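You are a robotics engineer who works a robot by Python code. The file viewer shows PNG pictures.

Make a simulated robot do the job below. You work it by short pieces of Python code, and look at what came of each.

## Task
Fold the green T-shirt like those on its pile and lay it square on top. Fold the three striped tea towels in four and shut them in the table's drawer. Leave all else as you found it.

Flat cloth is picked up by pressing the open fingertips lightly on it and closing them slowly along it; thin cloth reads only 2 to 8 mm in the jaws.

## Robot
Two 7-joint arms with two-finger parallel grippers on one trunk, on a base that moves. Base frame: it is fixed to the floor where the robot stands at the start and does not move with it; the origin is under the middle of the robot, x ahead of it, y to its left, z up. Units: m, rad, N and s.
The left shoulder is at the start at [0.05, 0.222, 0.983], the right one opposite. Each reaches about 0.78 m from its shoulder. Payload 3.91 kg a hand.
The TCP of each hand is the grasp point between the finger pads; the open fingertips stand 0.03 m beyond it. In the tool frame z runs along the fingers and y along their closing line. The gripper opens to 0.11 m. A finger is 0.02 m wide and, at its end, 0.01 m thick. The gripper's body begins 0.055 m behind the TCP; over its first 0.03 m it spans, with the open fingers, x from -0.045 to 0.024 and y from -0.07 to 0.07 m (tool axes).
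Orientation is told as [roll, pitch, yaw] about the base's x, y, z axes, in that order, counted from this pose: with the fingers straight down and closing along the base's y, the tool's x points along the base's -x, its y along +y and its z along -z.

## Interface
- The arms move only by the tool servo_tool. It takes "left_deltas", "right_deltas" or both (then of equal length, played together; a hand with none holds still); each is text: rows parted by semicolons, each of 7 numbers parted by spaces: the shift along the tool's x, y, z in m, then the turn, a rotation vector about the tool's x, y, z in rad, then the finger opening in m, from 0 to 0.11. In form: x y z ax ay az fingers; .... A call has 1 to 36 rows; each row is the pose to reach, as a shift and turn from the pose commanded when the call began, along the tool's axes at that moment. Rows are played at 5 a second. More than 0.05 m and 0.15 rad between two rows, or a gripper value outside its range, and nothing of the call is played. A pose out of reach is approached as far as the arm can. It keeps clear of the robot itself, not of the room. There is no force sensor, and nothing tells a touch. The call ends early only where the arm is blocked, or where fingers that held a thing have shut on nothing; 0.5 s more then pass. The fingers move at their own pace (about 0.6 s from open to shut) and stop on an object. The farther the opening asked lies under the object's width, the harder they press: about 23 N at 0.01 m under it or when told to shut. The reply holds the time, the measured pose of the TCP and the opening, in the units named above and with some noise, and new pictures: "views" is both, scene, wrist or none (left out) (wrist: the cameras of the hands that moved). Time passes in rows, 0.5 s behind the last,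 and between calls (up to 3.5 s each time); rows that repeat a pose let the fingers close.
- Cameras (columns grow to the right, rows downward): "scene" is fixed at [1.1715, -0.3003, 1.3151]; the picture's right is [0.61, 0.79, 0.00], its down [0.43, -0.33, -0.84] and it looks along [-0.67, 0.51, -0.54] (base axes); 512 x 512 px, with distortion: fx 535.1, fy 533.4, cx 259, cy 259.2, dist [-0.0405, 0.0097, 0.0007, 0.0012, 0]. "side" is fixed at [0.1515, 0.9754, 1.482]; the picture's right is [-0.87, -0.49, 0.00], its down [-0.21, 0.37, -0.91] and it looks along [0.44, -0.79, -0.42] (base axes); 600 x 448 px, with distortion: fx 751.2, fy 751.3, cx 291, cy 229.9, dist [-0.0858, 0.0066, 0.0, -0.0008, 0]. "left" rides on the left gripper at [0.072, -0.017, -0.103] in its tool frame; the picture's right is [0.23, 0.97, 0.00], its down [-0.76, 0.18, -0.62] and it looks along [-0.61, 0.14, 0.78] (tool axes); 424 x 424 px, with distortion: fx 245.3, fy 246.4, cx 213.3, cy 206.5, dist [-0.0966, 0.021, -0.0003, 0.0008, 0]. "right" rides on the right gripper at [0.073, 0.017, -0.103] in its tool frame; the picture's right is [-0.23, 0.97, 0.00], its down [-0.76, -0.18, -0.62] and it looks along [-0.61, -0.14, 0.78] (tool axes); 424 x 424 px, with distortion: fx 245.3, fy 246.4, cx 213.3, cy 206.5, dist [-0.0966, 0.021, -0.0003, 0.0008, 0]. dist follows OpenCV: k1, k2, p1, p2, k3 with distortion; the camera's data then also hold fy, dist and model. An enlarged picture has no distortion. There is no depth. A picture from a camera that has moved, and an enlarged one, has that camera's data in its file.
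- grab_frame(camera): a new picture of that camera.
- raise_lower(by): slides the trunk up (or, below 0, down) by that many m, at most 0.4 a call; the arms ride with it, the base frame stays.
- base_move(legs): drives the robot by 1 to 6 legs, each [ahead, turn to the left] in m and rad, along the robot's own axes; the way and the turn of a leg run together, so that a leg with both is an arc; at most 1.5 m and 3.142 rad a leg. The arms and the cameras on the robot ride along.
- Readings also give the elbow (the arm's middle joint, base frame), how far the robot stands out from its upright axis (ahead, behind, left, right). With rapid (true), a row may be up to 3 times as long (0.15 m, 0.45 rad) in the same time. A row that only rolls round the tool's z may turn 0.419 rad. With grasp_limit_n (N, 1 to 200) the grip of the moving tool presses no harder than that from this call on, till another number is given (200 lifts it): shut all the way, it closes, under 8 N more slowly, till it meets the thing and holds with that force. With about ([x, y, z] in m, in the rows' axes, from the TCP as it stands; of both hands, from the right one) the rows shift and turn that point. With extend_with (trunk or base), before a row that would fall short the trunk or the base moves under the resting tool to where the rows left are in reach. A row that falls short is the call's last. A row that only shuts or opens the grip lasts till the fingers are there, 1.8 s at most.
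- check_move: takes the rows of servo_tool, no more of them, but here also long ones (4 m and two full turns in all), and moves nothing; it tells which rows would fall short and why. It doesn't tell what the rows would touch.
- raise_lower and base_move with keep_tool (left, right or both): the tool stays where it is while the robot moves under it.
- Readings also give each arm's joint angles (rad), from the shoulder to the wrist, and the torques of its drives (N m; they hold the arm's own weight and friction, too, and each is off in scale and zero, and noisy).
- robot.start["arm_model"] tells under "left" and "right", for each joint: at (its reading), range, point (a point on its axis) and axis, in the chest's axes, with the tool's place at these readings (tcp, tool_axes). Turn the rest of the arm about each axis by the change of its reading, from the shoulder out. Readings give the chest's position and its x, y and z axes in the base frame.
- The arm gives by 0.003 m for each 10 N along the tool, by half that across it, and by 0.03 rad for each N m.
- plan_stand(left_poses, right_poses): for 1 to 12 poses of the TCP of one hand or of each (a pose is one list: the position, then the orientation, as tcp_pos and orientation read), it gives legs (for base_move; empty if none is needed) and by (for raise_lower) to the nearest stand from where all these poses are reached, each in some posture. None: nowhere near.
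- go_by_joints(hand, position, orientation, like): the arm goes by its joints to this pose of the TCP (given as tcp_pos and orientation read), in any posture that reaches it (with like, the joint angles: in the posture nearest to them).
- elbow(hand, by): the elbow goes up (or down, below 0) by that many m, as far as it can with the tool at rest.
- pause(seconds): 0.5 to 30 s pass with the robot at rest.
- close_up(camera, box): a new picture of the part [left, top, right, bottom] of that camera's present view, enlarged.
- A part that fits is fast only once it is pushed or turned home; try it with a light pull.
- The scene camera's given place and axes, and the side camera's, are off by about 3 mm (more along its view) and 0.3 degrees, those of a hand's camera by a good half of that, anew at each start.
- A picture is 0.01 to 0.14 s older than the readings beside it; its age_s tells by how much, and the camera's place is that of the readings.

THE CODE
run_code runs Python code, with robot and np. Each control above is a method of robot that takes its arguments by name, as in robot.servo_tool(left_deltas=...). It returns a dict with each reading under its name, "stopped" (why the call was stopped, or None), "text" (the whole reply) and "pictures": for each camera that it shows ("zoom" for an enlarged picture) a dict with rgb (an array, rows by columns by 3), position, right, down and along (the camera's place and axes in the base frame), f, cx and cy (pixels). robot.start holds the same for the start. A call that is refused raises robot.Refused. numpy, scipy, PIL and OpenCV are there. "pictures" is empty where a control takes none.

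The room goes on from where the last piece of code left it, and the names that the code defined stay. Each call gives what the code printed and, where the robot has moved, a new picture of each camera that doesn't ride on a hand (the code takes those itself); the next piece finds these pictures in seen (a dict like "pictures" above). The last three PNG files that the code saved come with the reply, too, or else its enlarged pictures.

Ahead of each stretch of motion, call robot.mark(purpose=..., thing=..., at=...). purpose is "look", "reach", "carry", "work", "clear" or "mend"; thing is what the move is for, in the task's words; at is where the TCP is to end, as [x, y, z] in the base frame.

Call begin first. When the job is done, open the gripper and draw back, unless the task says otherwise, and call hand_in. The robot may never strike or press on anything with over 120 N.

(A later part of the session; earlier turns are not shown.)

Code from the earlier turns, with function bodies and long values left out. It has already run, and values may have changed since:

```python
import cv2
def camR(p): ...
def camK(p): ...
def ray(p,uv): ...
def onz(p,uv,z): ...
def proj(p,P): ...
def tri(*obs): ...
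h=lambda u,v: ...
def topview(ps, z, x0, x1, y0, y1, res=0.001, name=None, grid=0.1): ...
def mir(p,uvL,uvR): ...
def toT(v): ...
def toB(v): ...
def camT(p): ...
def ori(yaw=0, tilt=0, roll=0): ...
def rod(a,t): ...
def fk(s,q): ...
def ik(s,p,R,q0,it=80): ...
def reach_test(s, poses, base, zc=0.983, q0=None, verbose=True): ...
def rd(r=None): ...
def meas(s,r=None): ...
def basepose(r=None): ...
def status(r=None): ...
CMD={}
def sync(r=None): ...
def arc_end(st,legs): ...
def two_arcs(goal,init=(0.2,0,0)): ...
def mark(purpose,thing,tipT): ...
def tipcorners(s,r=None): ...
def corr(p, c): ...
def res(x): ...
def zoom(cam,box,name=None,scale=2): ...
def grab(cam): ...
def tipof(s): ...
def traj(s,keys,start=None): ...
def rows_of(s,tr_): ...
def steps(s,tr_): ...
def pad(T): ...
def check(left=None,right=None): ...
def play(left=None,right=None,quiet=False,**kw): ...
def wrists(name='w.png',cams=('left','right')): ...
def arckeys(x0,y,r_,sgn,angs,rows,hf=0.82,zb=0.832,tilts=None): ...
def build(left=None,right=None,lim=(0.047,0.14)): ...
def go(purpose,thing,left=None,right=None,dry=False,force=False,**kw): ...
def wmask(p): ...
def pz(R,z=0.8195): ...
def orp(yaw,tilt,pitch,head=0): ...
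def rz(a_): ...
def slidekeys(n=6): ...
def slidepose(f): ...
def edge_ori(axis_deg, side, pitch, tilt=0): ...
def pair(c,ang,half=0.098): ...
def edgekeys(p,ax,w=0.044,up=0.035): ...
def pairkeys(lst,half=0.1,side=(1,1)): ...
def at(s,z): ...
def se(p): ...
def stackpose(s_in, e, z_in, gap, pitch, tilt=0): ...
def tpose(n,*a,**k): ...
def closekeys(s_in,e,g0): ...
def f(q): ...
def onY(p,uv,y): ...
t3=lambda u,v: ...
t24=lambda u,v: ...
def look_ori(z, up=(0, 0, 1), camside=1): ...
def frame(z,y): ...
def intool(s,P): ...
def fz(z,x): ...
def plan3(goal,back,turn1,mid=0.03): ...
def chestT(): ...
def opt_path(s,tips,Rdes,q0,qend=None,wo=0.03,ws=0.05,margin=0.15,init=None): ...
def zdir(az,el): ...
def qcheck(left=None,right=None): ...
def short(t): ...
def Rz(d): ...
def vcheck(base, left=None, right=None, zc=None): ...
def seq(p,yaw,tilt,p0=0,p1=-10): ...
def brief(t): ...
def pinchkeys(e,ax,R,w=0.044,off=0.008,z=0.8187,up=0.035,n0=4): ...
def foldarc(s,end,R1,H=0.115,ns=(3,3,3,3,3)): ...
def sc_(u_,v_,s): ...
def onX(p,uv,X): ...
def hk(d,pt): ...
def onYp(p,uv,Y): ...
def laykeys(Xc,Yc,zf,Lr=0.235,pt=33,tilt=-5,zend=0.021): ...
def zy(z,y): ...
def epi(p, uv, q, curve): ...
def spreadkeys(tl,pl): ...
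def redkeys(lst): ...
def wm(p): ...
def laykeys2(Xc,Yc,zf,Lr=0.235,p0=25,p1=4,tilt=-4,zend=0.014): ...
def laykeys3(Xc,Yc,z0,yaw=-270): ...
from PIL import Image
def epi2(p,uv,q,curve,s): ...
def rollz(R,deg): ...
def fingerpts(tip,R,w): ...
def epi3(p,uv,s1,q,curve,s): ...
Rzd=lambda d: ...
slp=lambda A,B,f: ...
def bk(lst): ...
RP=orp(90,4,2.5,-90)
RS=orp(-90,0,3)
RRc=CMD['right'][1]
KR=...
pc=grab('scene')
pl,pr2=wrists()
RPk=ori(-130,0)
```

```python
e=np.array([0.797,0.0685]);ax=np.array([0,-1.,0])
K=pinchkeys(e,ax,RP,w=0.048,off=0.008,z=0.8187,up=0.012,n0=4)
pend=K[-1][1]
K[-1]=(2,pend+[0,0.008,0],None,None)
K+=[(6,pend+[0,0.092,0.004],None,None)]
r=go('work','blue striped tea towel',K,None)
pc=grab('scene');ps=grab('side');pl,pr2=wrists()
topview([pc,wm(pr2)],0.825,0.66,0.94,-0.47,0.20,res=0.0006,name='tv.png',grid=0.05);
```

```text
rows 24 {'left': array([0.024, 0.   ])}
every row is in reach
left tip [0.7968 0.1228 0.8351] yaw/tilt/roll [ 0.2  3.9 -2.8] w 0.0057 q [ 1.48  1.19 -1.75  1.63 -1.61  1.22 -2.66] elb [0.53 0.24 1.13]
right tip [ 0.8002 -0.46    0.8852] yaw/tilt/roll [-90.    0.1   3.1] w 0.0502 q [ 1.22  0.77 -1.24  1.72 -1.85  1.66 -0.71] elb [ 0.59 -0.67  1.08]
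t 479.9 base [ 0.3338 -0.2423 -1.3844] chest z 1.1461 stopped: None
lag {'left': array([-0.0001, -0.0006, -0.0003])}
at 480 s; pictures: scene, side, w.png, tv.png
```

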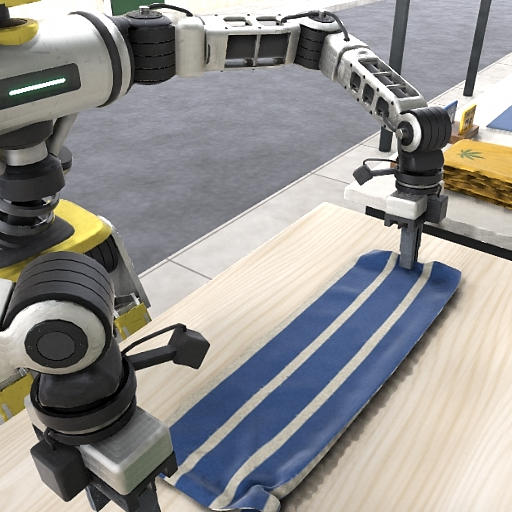

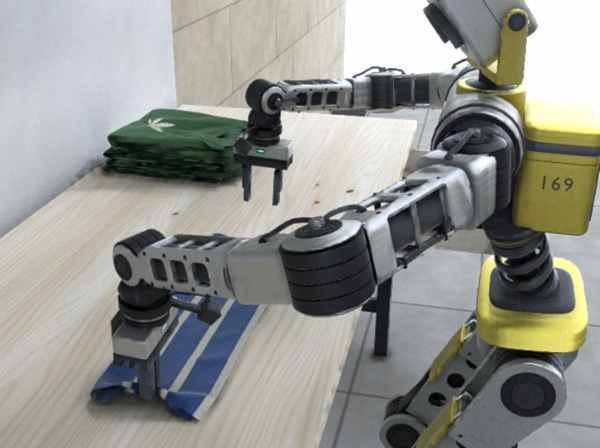

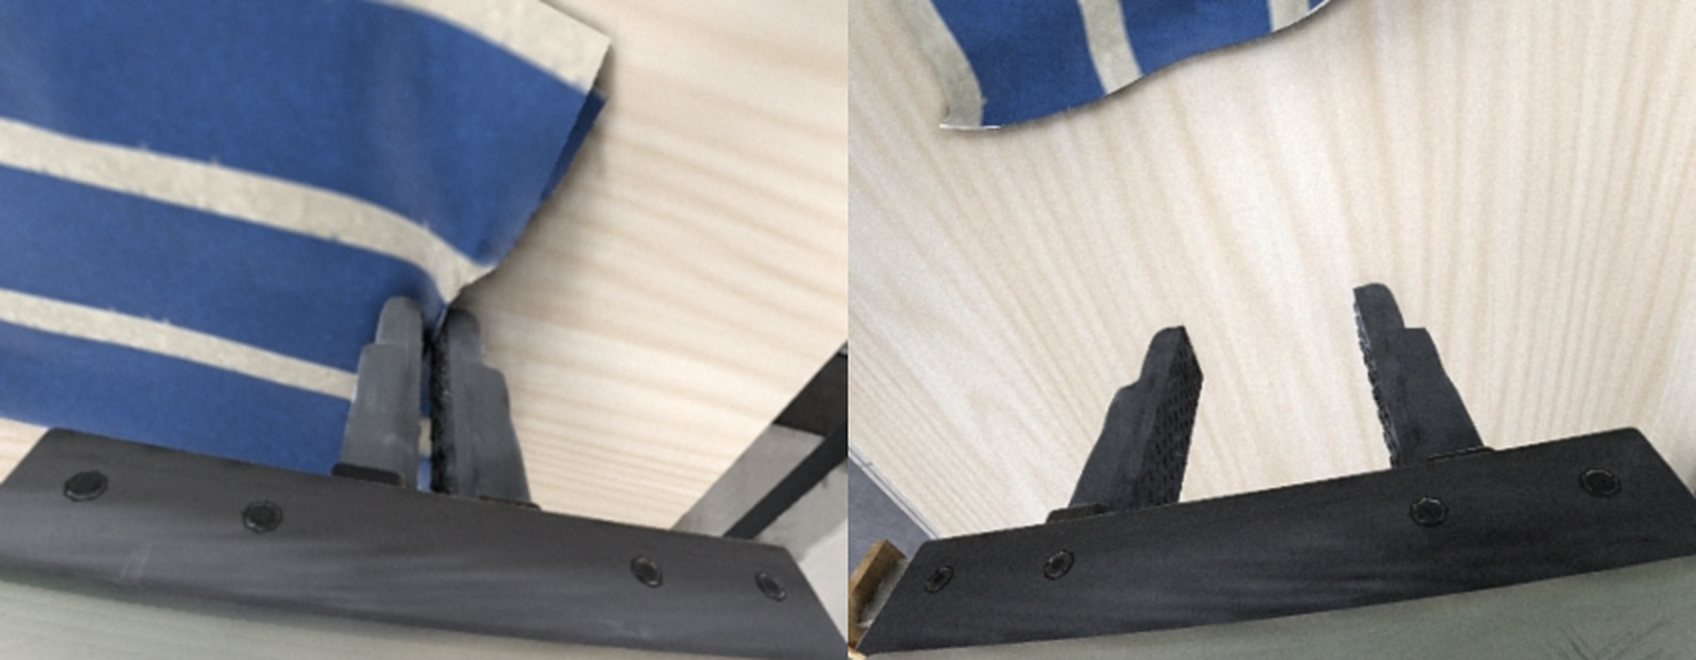

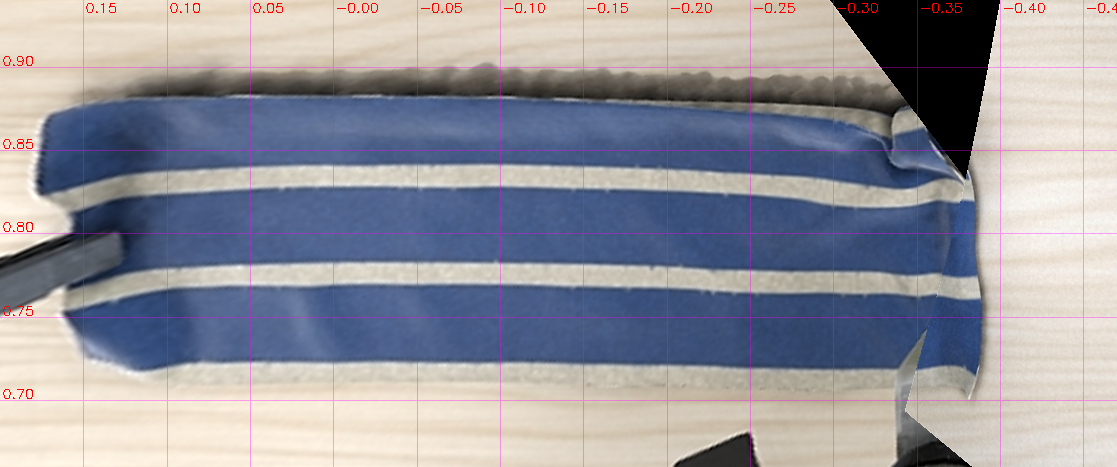

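```python
RF=orp(90,4,-15,-90)
KL=foldarc('left',(0.791,-0.351,0.834),RF,H=0.17,ns=(4,4,4,4,3))
KR=[(4,np.array([0.78,-0.53,0.93]),ori(-100,0),None),(8,np.array([0.70,-0.68,0.97]),ori(-140,0),0.056)]
print(qcheck(KL,KR))
T=build(KL,KR);mark('work','blue striped tea towel',np.array([0.791,-0.351,0.863]))
if 'every' in qcheck(KL,KR)[1]: r=play(**T)
pc=grab('scene');ps=grab('side');pl,pr2=wrists()
zs1=zoom('side',[130,190,330,340],'zs.png',2)
```

```text
(20, 'every row is in reach')
left tip [ 0.7896 -0.3514  0.8338] yaw/tilt/roll [-1.4  3.7 14.9] w 0.0055 q [ 1.47 -0.37 -1.85  0.81 -1.63  1.55 -1.93] elb [ 0.66 -0.15  1.11]
right tip [ 0.7004 -0.6799  0.9702] yaw/tilt/roll [-140.    -0.    -0.1] w 0.0562 q [ 1.24  1.43 -1.06  1.82 -1.57  1.76 -0.35] elb [ 0.43 -0.76  1.14]
t 484.4 base [ 0.3338 -0.2423 -1.3844] chest z 1.1453 stopped: None
lag {'left': array([-0.0013, -0.0004, -0.0002]), 'right': array([0.0004, 0.    , 0.0002])}
at 484 s; pictures: scene, side, w.png, zs.png
```

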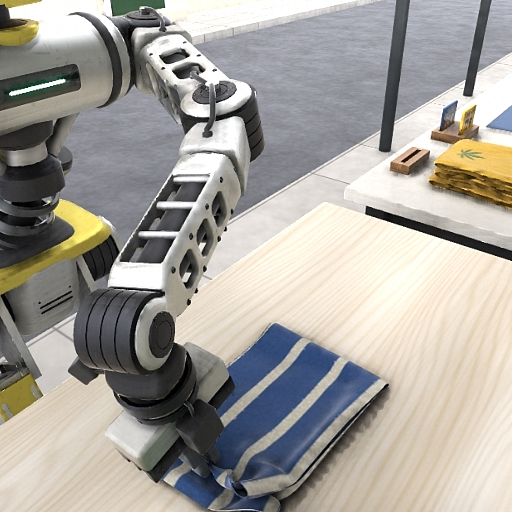

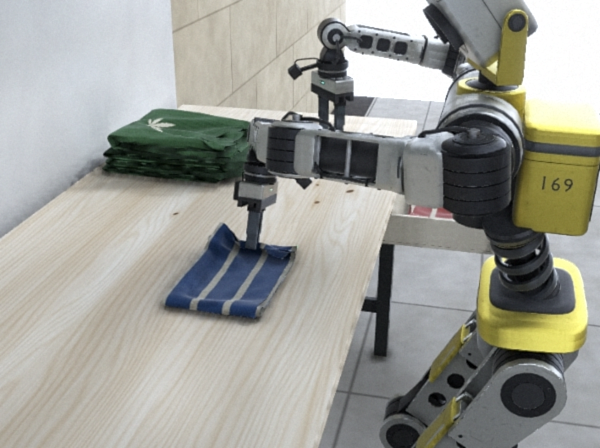

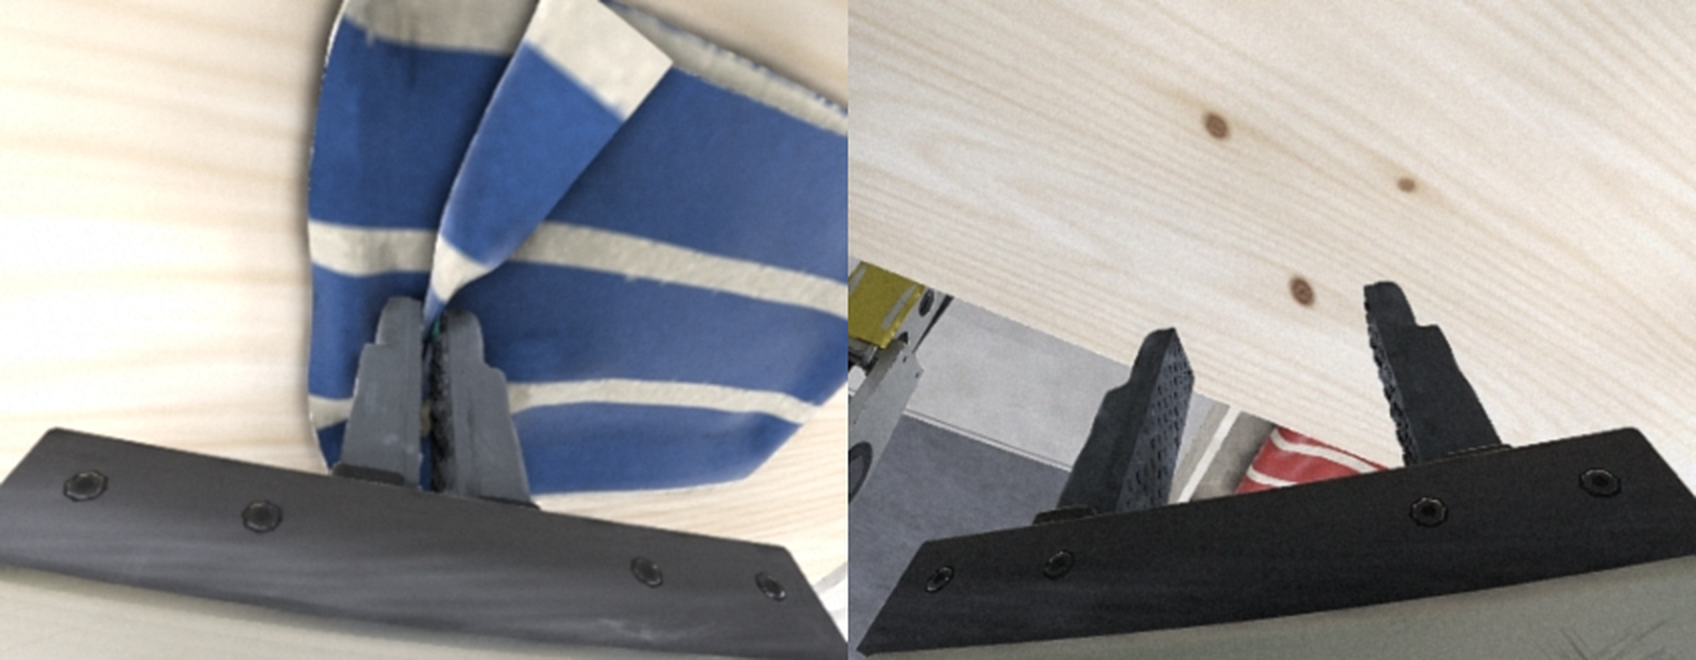

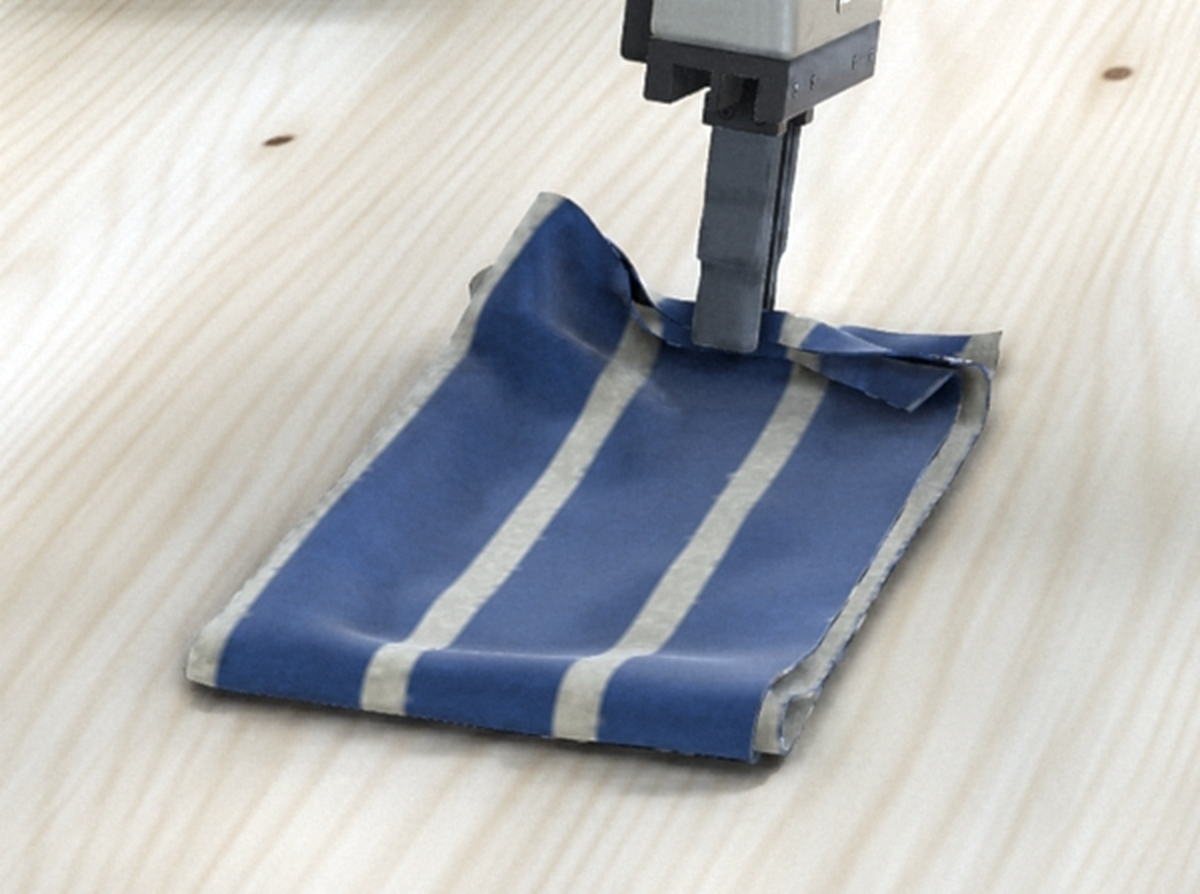

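```python
KL=[(1,np.array([0.791,-0.346,0.836]),orp(90,4,-11,-90),0.018),(2,np.array([0.789,-0.338,0.8345]),orp(90,4,-4,-90),0.032),(2,np.array([0.783,-0.350,0.8305]),orp(90,4,2,-90),None),(6,np.array([0.765,-0.408,0.830]),orp(90,6,6,-90),None),
    (3,np.array([0.765,-0.405,0.885]),orp(90,6,6,-90),None),(5,np.array([0.77,-0.25,0.98]),ori(12,6),None),(8,np.array([0.72,0.04,1.0]),ori(30,8),0.04)]
print(qcheck(KL,None))
r=go('work','blue striped tea towel',KL[:4],None)
if r: r=go('clear','blue striped tea towel',KL[4:],None)
pc=grab('scene');ps=grab('side')
zc1=zoom('scene',[140,300,400,512],'zc.png',2)
zs1=zoom('side',[130,190,330,340],'zs.png',2)
topview([pc],0.828,0.66,0.94,-0.47,-0.05,res=0.0005,name='tv.png',grid=0.05);
```

```text
(28, 'every row is in reach')
rows 11 {'left': array([0.013, 0.07 ])}
every row is in reach
left tip [ 0.7636 -0.4092  0.8299] yaw/tilt/roll [ 0.6  6.1 -5.9] w 0.0325 q [ 1.45 -0.22 -1.76  1.13 -1.7   1.25 -1.72] elb [ 0.67 -0.11  1.11]
right tip [ 0.7002 -0.68    0.9702] yaw/tilt/roll [-140.    -0.    -0.2] w 0.0562 q [ 1.24  1.43 -1.06  1.82 -1.57  1.76 -0.35] elb [ 0.43 -0.76  1.14]
t 487.0 base [ 0.3338 -0.2423 -1.3844] chest z 1.1453 stopped: None
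lag {'left': array([-0.0014, -0.0012, -0.0001])}
rows 17 {'left': array([0.043, 0.054])}
every row is in reach
left tip [0.7198 0.0396 0.9999] yaw/tilt/roll [30.   8.2  0.1] w 0.0385 q [ 1.83  1.22 -1.61  2.15 -1.52  1.69 -1.67] elb [0.52 0.25 1.18]
right tip [ 0.7002 -0.68    0.9702] yaw/tilt/roll [-140.    -0.    -0.2] w 0.0562 q [ 1.24  1.44 -1.06  1.82 -1.57  1.76 -0.35] elb [ 0.43 -0.76  1.14]
t 491.1 base [ 0.3338 -0.2423 -1.3844] chest z 1.1471 stopped: None
lag {'left': array([-0.0002, -0.0005, -0.0001])}
at 491 s; pictures: scene, side, zc.png, zs.png, tv.png
```

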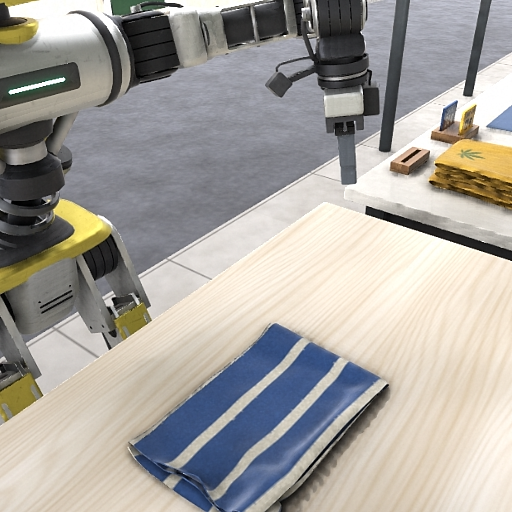

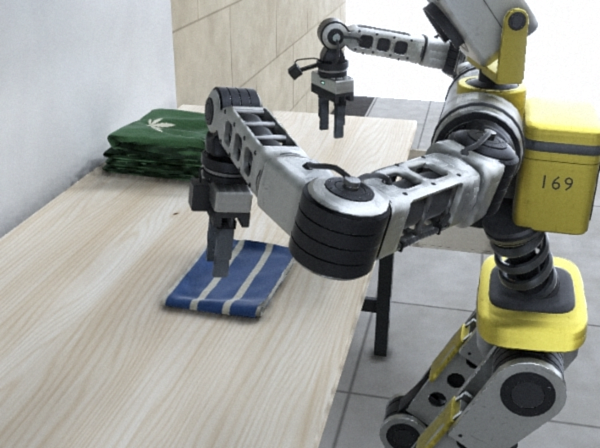

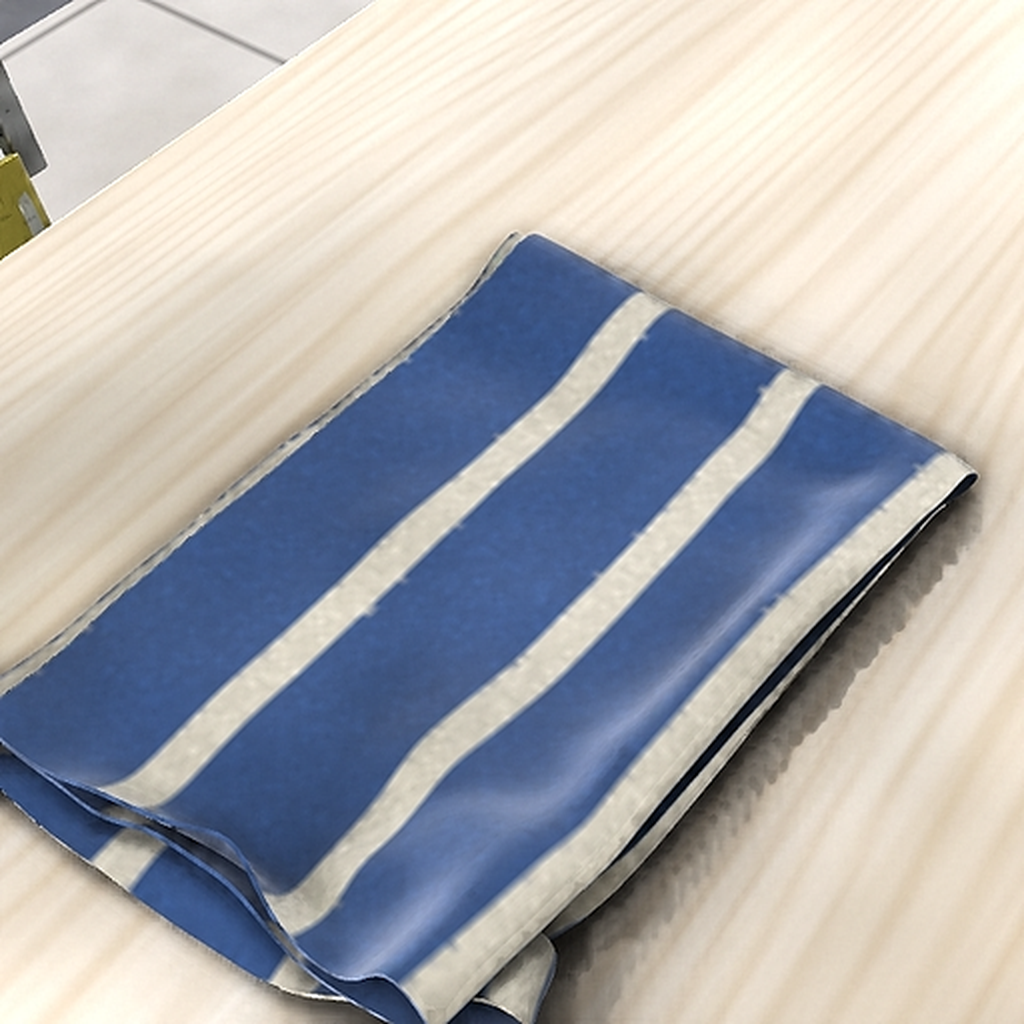

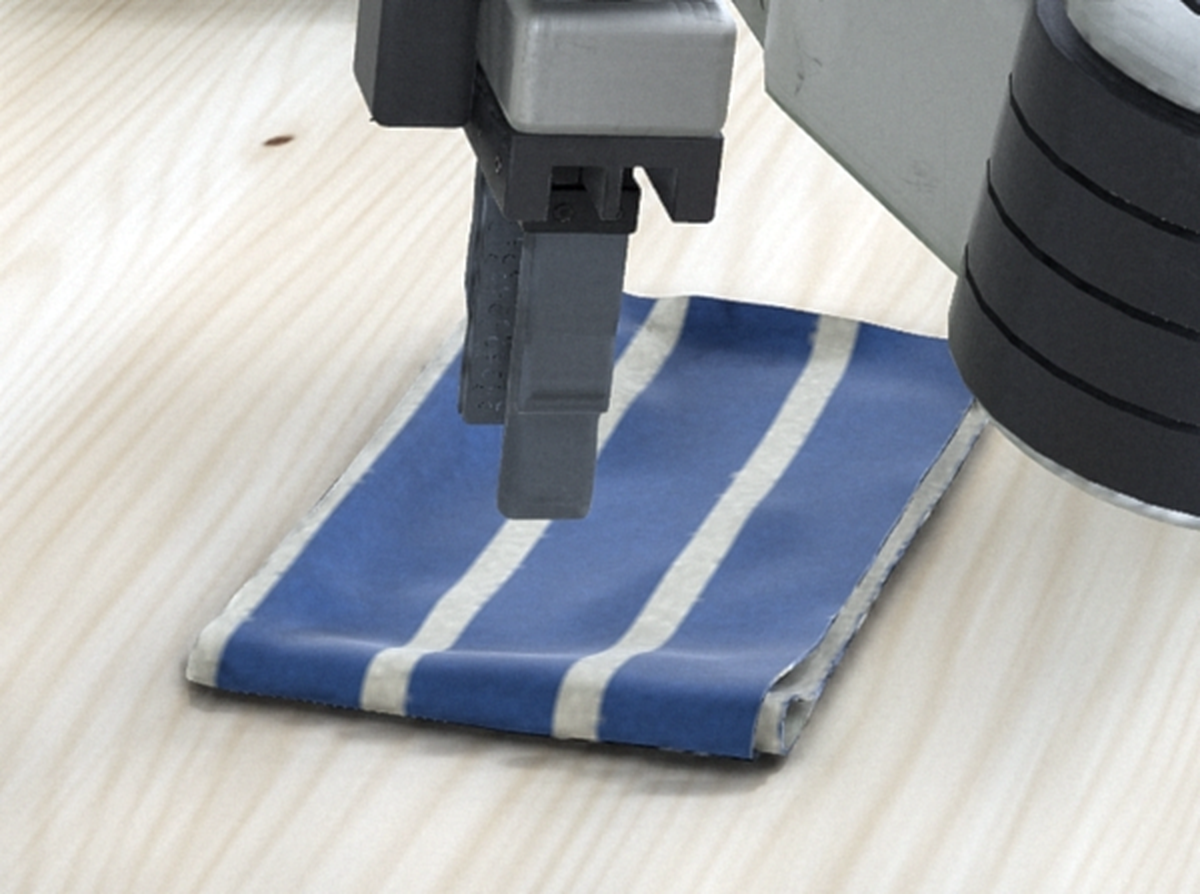

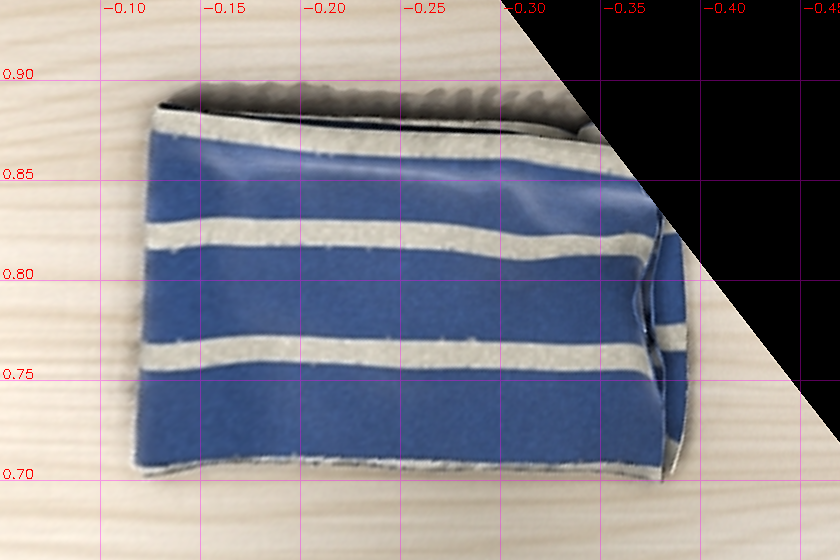

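```python
print(tri((zc1,h(655,300)),(zs1,h(575,690))),tri((zc1,h(800,375)),(zs1,h(388,665))))
print(onz(zs1,h(575,742),0.822),onz(zs1,h(385,712),0.822))
def spinepose(w,pt,Yin,X=0.796,zo=0.8190,tl=-5):
    R=orp(-90,tl,pt,-90)
    yv=R[:,1]*np.sign(R[1,1])      # towards +Y
    tip=np.array([X,Yin,0])+yv*w/2;tip[2]=0
    tip[2]=zo-(yv[2]*(w/2+0.01))+0.01*abs(R[2,0])
    return tip,R
Ysp=-0.1225;w=0.066;Yin=Ysp+0.008-w
p0,R0p=spinepose(w,3,Yin);print(p0,R0p)
KR=[(6,np.array([0.75,-0.45,0.96]),ori(-160,-2),0.06),(8,p0+[0,0,0.045],R0p,w)]
r=go('reach','blue striped tea towel',None,KR)
pl,pr2=wrists()
ub=proj(pr2,p0);zC=zoom('right',[ub[0]-90,ub[1]-90,ub[0]+90,ub[1]+90],'zb.png',2)
im=np.array(Image.open('zb.png').convert('RGB'))
for F in fingerpts(p0,R0p,w): cv2.polylines(im,[np.int32(proj(zC,F)*2)],True,(255,0,0),1)
Image.fromarray(im).save('zb.png')
```

```text
(array([ 0.7687, -0.1278,  0.8346]), [0.0014, 0.0014]) (array([ 0.8257, -0.1292,  0.8339]), [0.001, 0.001])
[ 0.768  -0.1199  0.822 ] [ 0.8259 -0.1226  0.822 ]
[ 0.796  -0.1475  0.8221] [[ 0.9962  0.      0.0872]
 [ 0.0046 -0.9986 -0.0521]
 [ 0.087   0.0523 -0.9948]]
rows 17 {'right': array([0.045, 0.058])}
every row is in reach
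left tip [0.7196 0.0397 1.    ] yaw/tilt/roll [30.   8.2  0.2] w 0.0385 q [ 1.83  1.22 -1.61  2.15 -1.52  1.69 -1.67] elb [0.52 0.25 1.18]
right tip [ 0.7955 -0.1472  0.8675] yaw/tilt/roll [-179.6   -4.9    2.9] w 0.065 q [ 1.34 -0.18 -1.45  1.1  -1.95  1.63  1.22] elb [ 0.66 -0.4   1.08]
t 495.0 base [ 0.3338 -0.2423 -1.3844] chest z 1.1462 stopped: None
lag {'right': array([-0.0005,  0.0003,  0.0004])}
at 495 s; pictures: scene, side, w.png, zb.png
```

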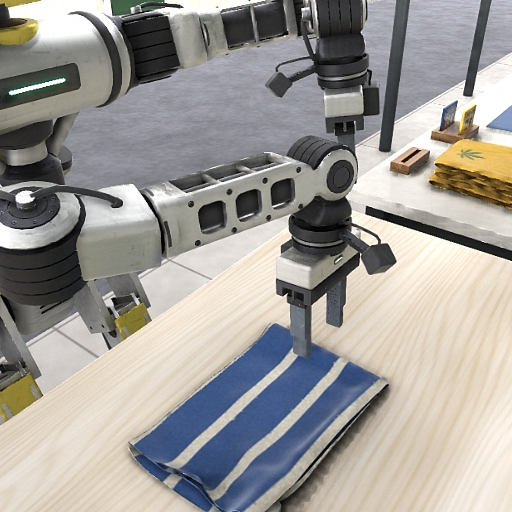

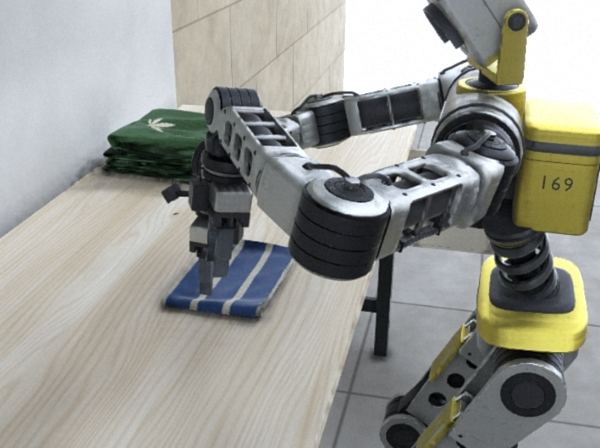

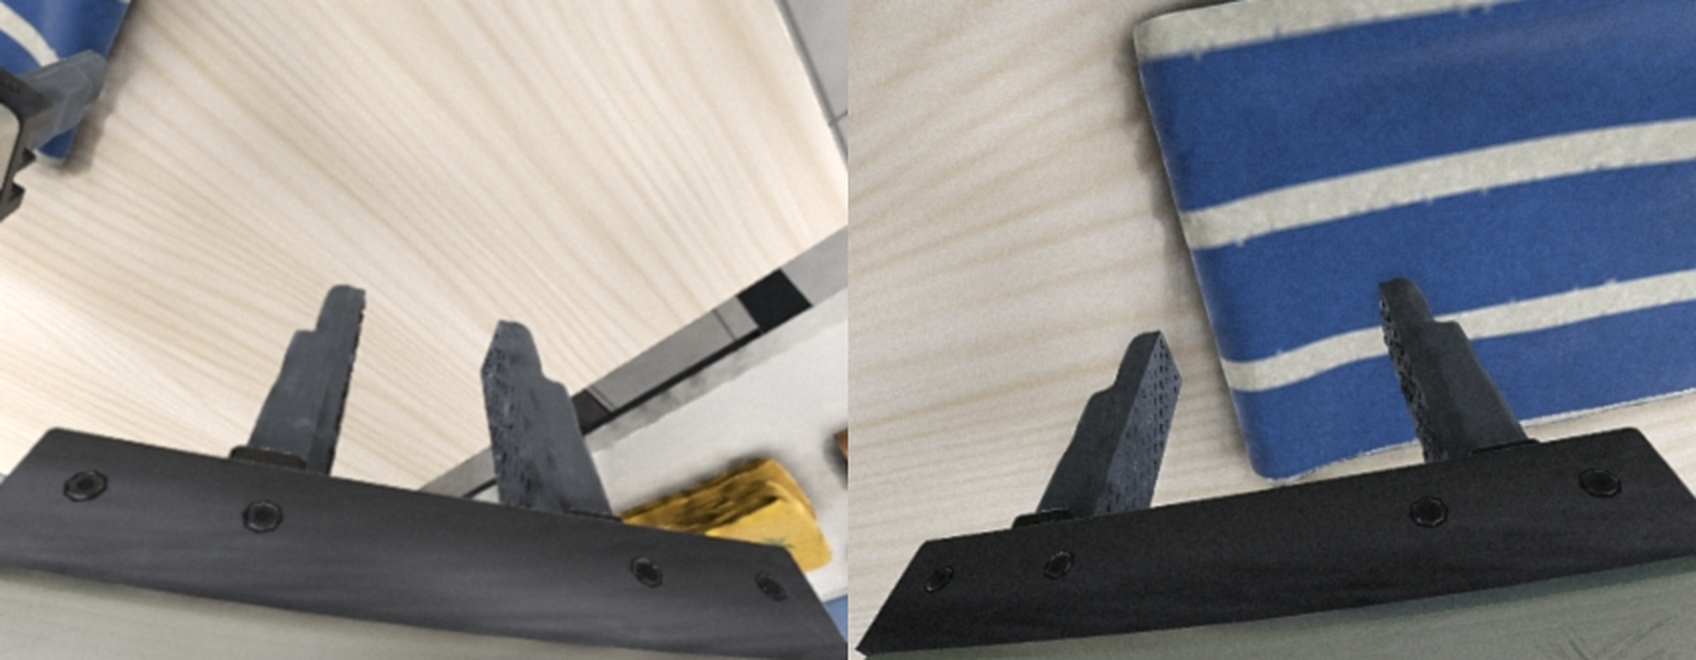

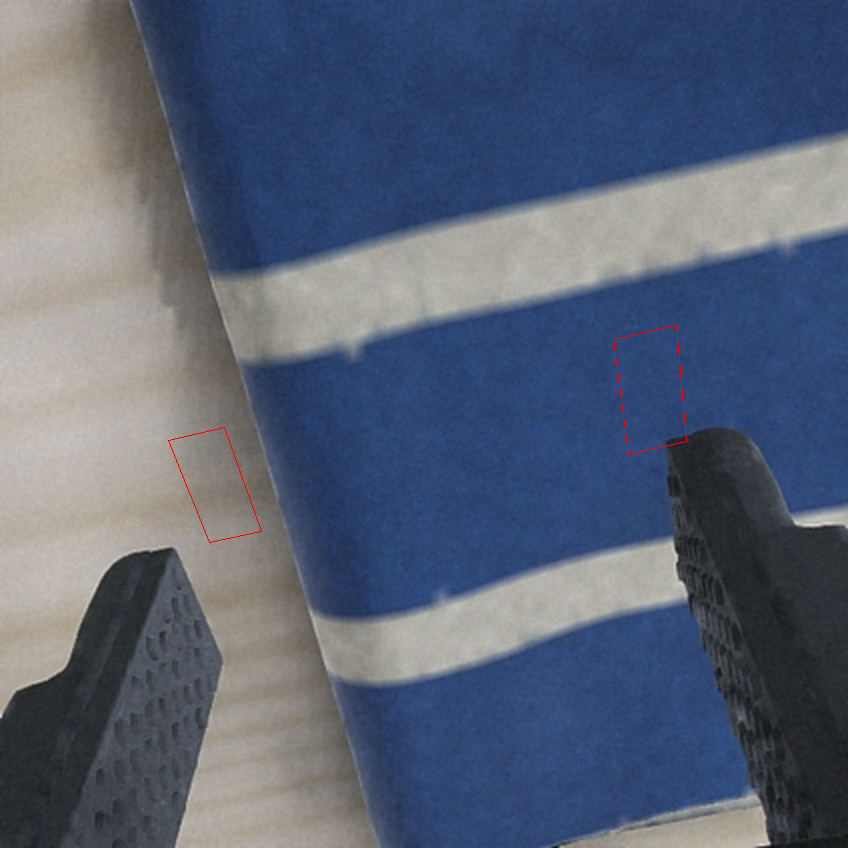

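```python
Yin+=0.001
KR=[(4,*spinepose(0.066,3,Yin),0.066),(1,None,None,None)]
for n,w_,pt in [(3,0.048,3.6),(4,0.026,5.3)]: KR.append((n,*spinepose(w_,pt,Yin),w_))
r=go('reach','blue striped tea towel',None,KR)
pr2=grab('right')
zC=zoom('right',[110,70,310,270],'zb.png',2)
zc1=zoom('scene',[240,280,410,430],'zc.png',2)
```

```text
rows 12 {'right': array([0.015, 0.009])}
every row is in reach
left tip [0.7195 0.0397 1.    ] yaw/tilt/roll [30.   8.2  0.2] w 0.0385 q [ 1.83  1.22 -1.61  2.15 -1.52  1.69 -1.67] elb [0.52 0.25 1.18]
right tip [ 0.7958 -0.1658  0.823 ] yaw/tilt/roll [-179.6   -5.     5. ] w 0.026 q [ 1.27 -0.15 -1.52  1.09 -1.99  1.57  1.21] elb [ 0.66 -0.41  1.06]
t 497.6 base [ 0.3338 -0.2423 -1.3844] chest z 1.1462 stopped: None
lag {'right': array([-0.0002,  0.0006,  0.001 ])}
at 498 s; pictures: scene, side, zb.png, zc.png
```

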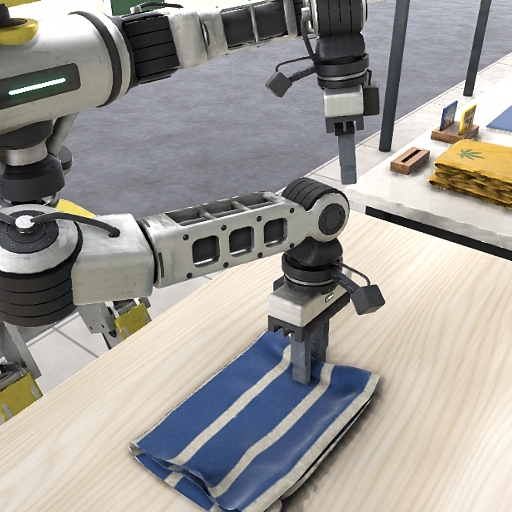

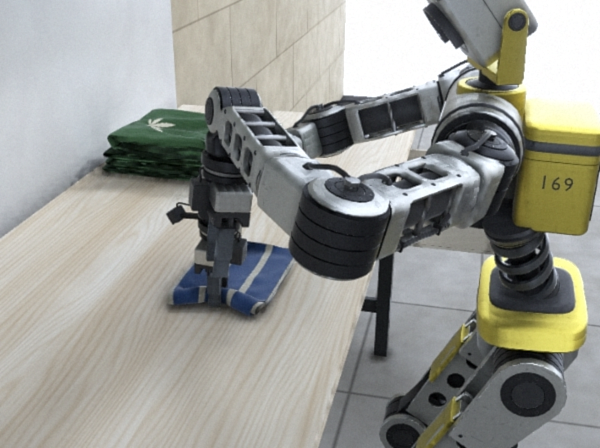

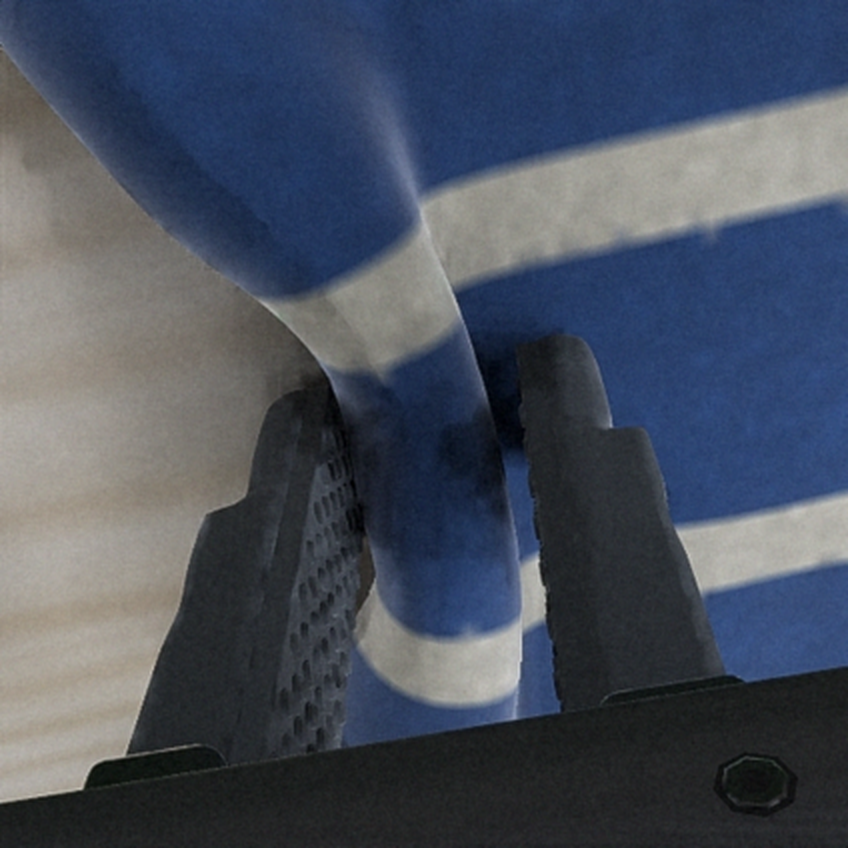

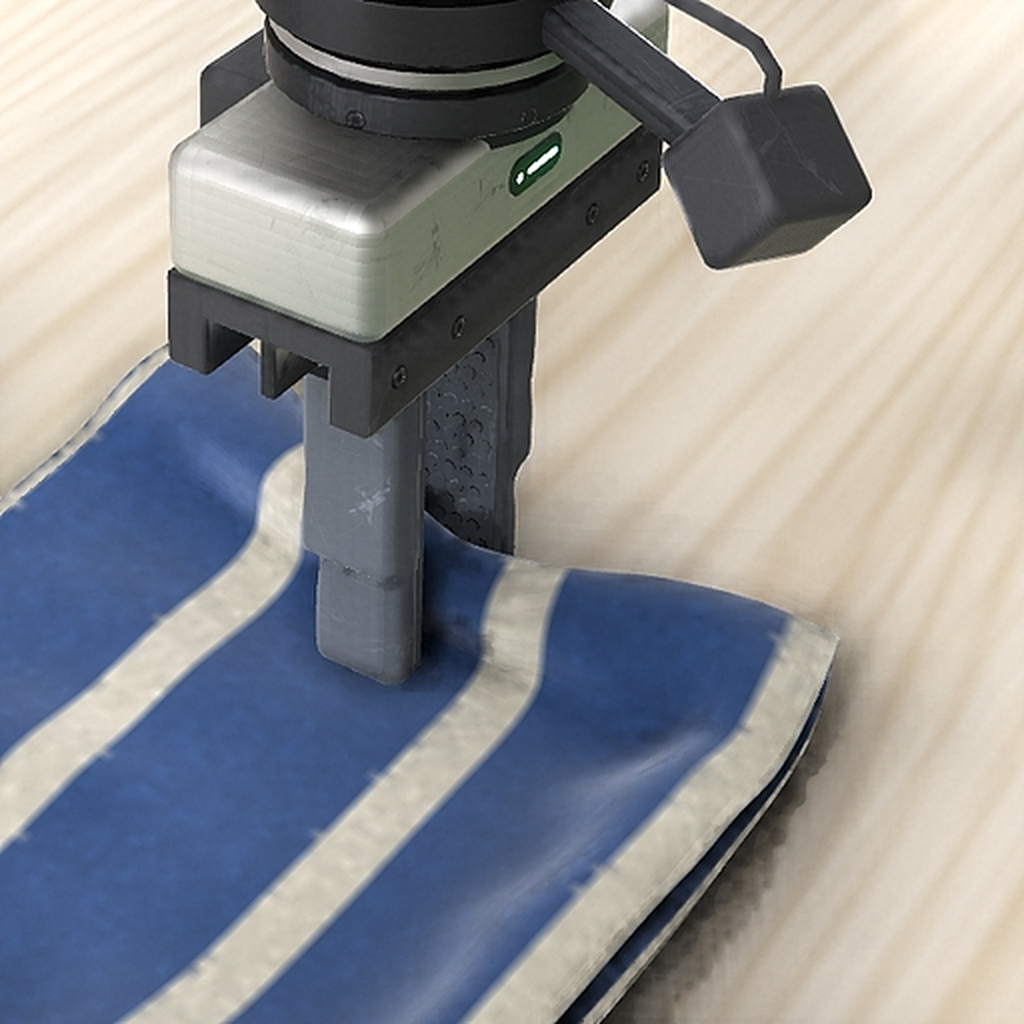

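```python
p1_,R1_=spinepose(0.014,6.5,Yin);p2_,R2_=spinepose(0.010,6.5,Yin)
KR=[(2,p1_,R1_,0.013),(1,p2_,R2_,0.0),(1,None,None,0.0),(4,p2_+[0,-0.012,0.06],None,None)]
r=go('carry','blue striped tea towel',None,KR)
pl,pr2=wrists()
zc1=zoom('scene',[120,240,420,512],'zc.png',2)
zs1=zoom('side',[130,190,330,340],'zs.png',2)
```

```text
rows 8 {'right': array([0.021, 0.01 ])}
every row is in reach
left tip [0.7197 0.0398 1.    ] yaw/tilt/roll [30.   8.2  0.2] w 0.0385 q [ 1.83  1.22 -1.61  2.15 -1.52  1.69 -1.67] elb [0.52 0.25 1.18]
right tip [ 0.7958 -0.1864  0.8822] yaw/tilt/roll [-179.3   -5.1    6.5] w 0.0055 q [ 1.37 -0.08 -1.46  1.22 -1.92  1.7   1.24] elb [ 0.67 -0.43  1.09]
t 499.5 base [ 0.3338 -0.2423 -1.3844] chest z 1.1462 stopped: None
lag {'right': array([-0.0003,  0.0001,  0.0006])}
at 500 s; pictures: scene, side, w.png, zc.png, zs.png
```

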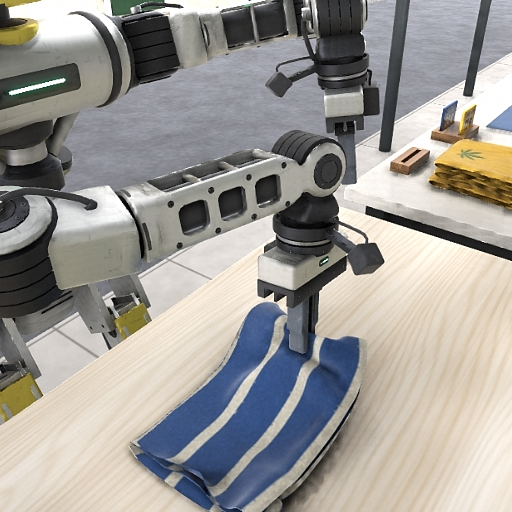

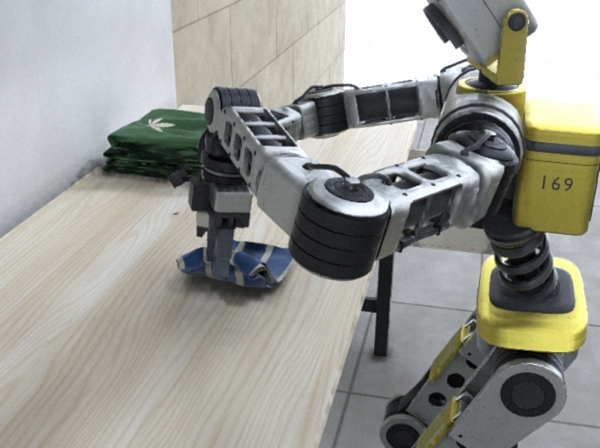

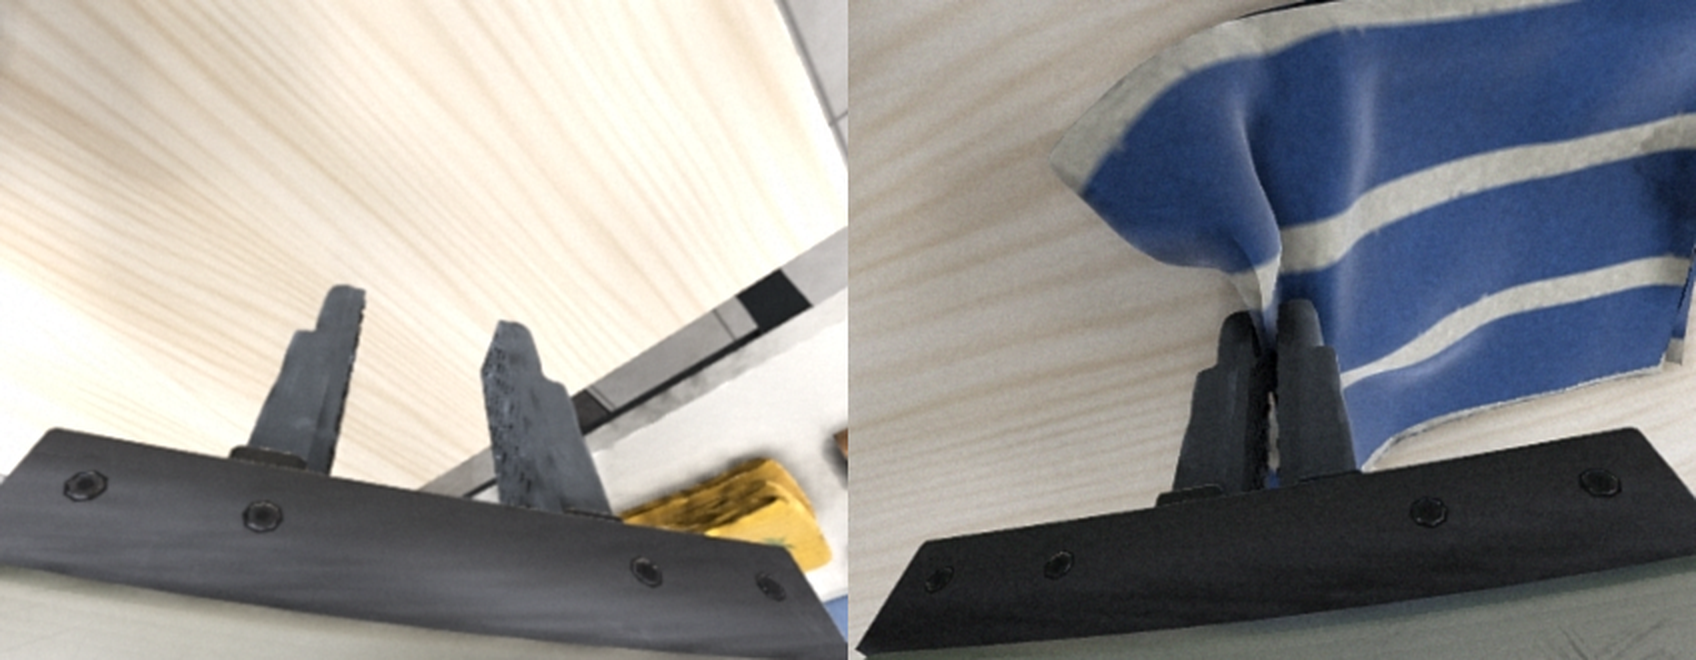

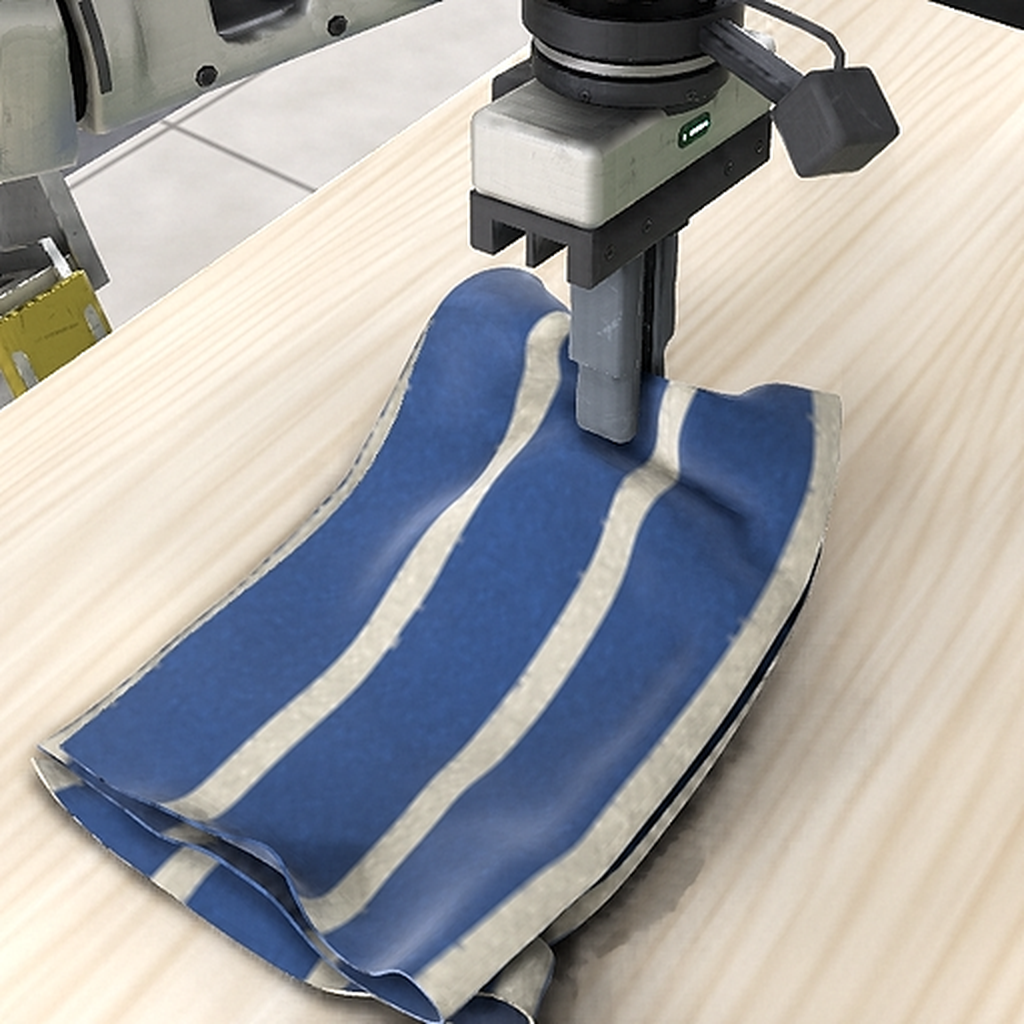

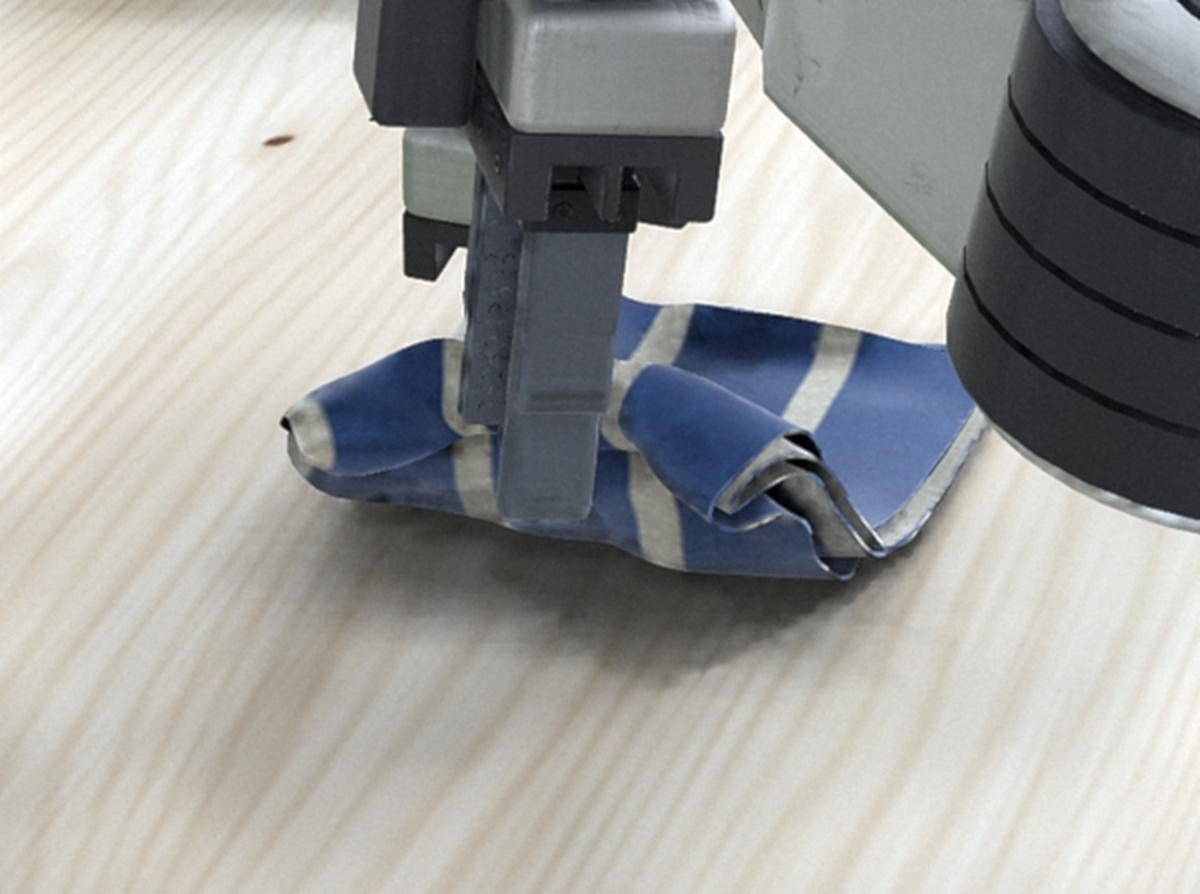

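```python
zs1=zoom('side',[172,235,292,305],'zs.png',2.2)
zC=zoom('right',[150,100,270,220],'zb.png',2)
zc1=zoom('scene',[290,320,390,440],'zc.png',2)
```

```text
at 500 s; pictures: zs.png, zb.png, zc.png
```

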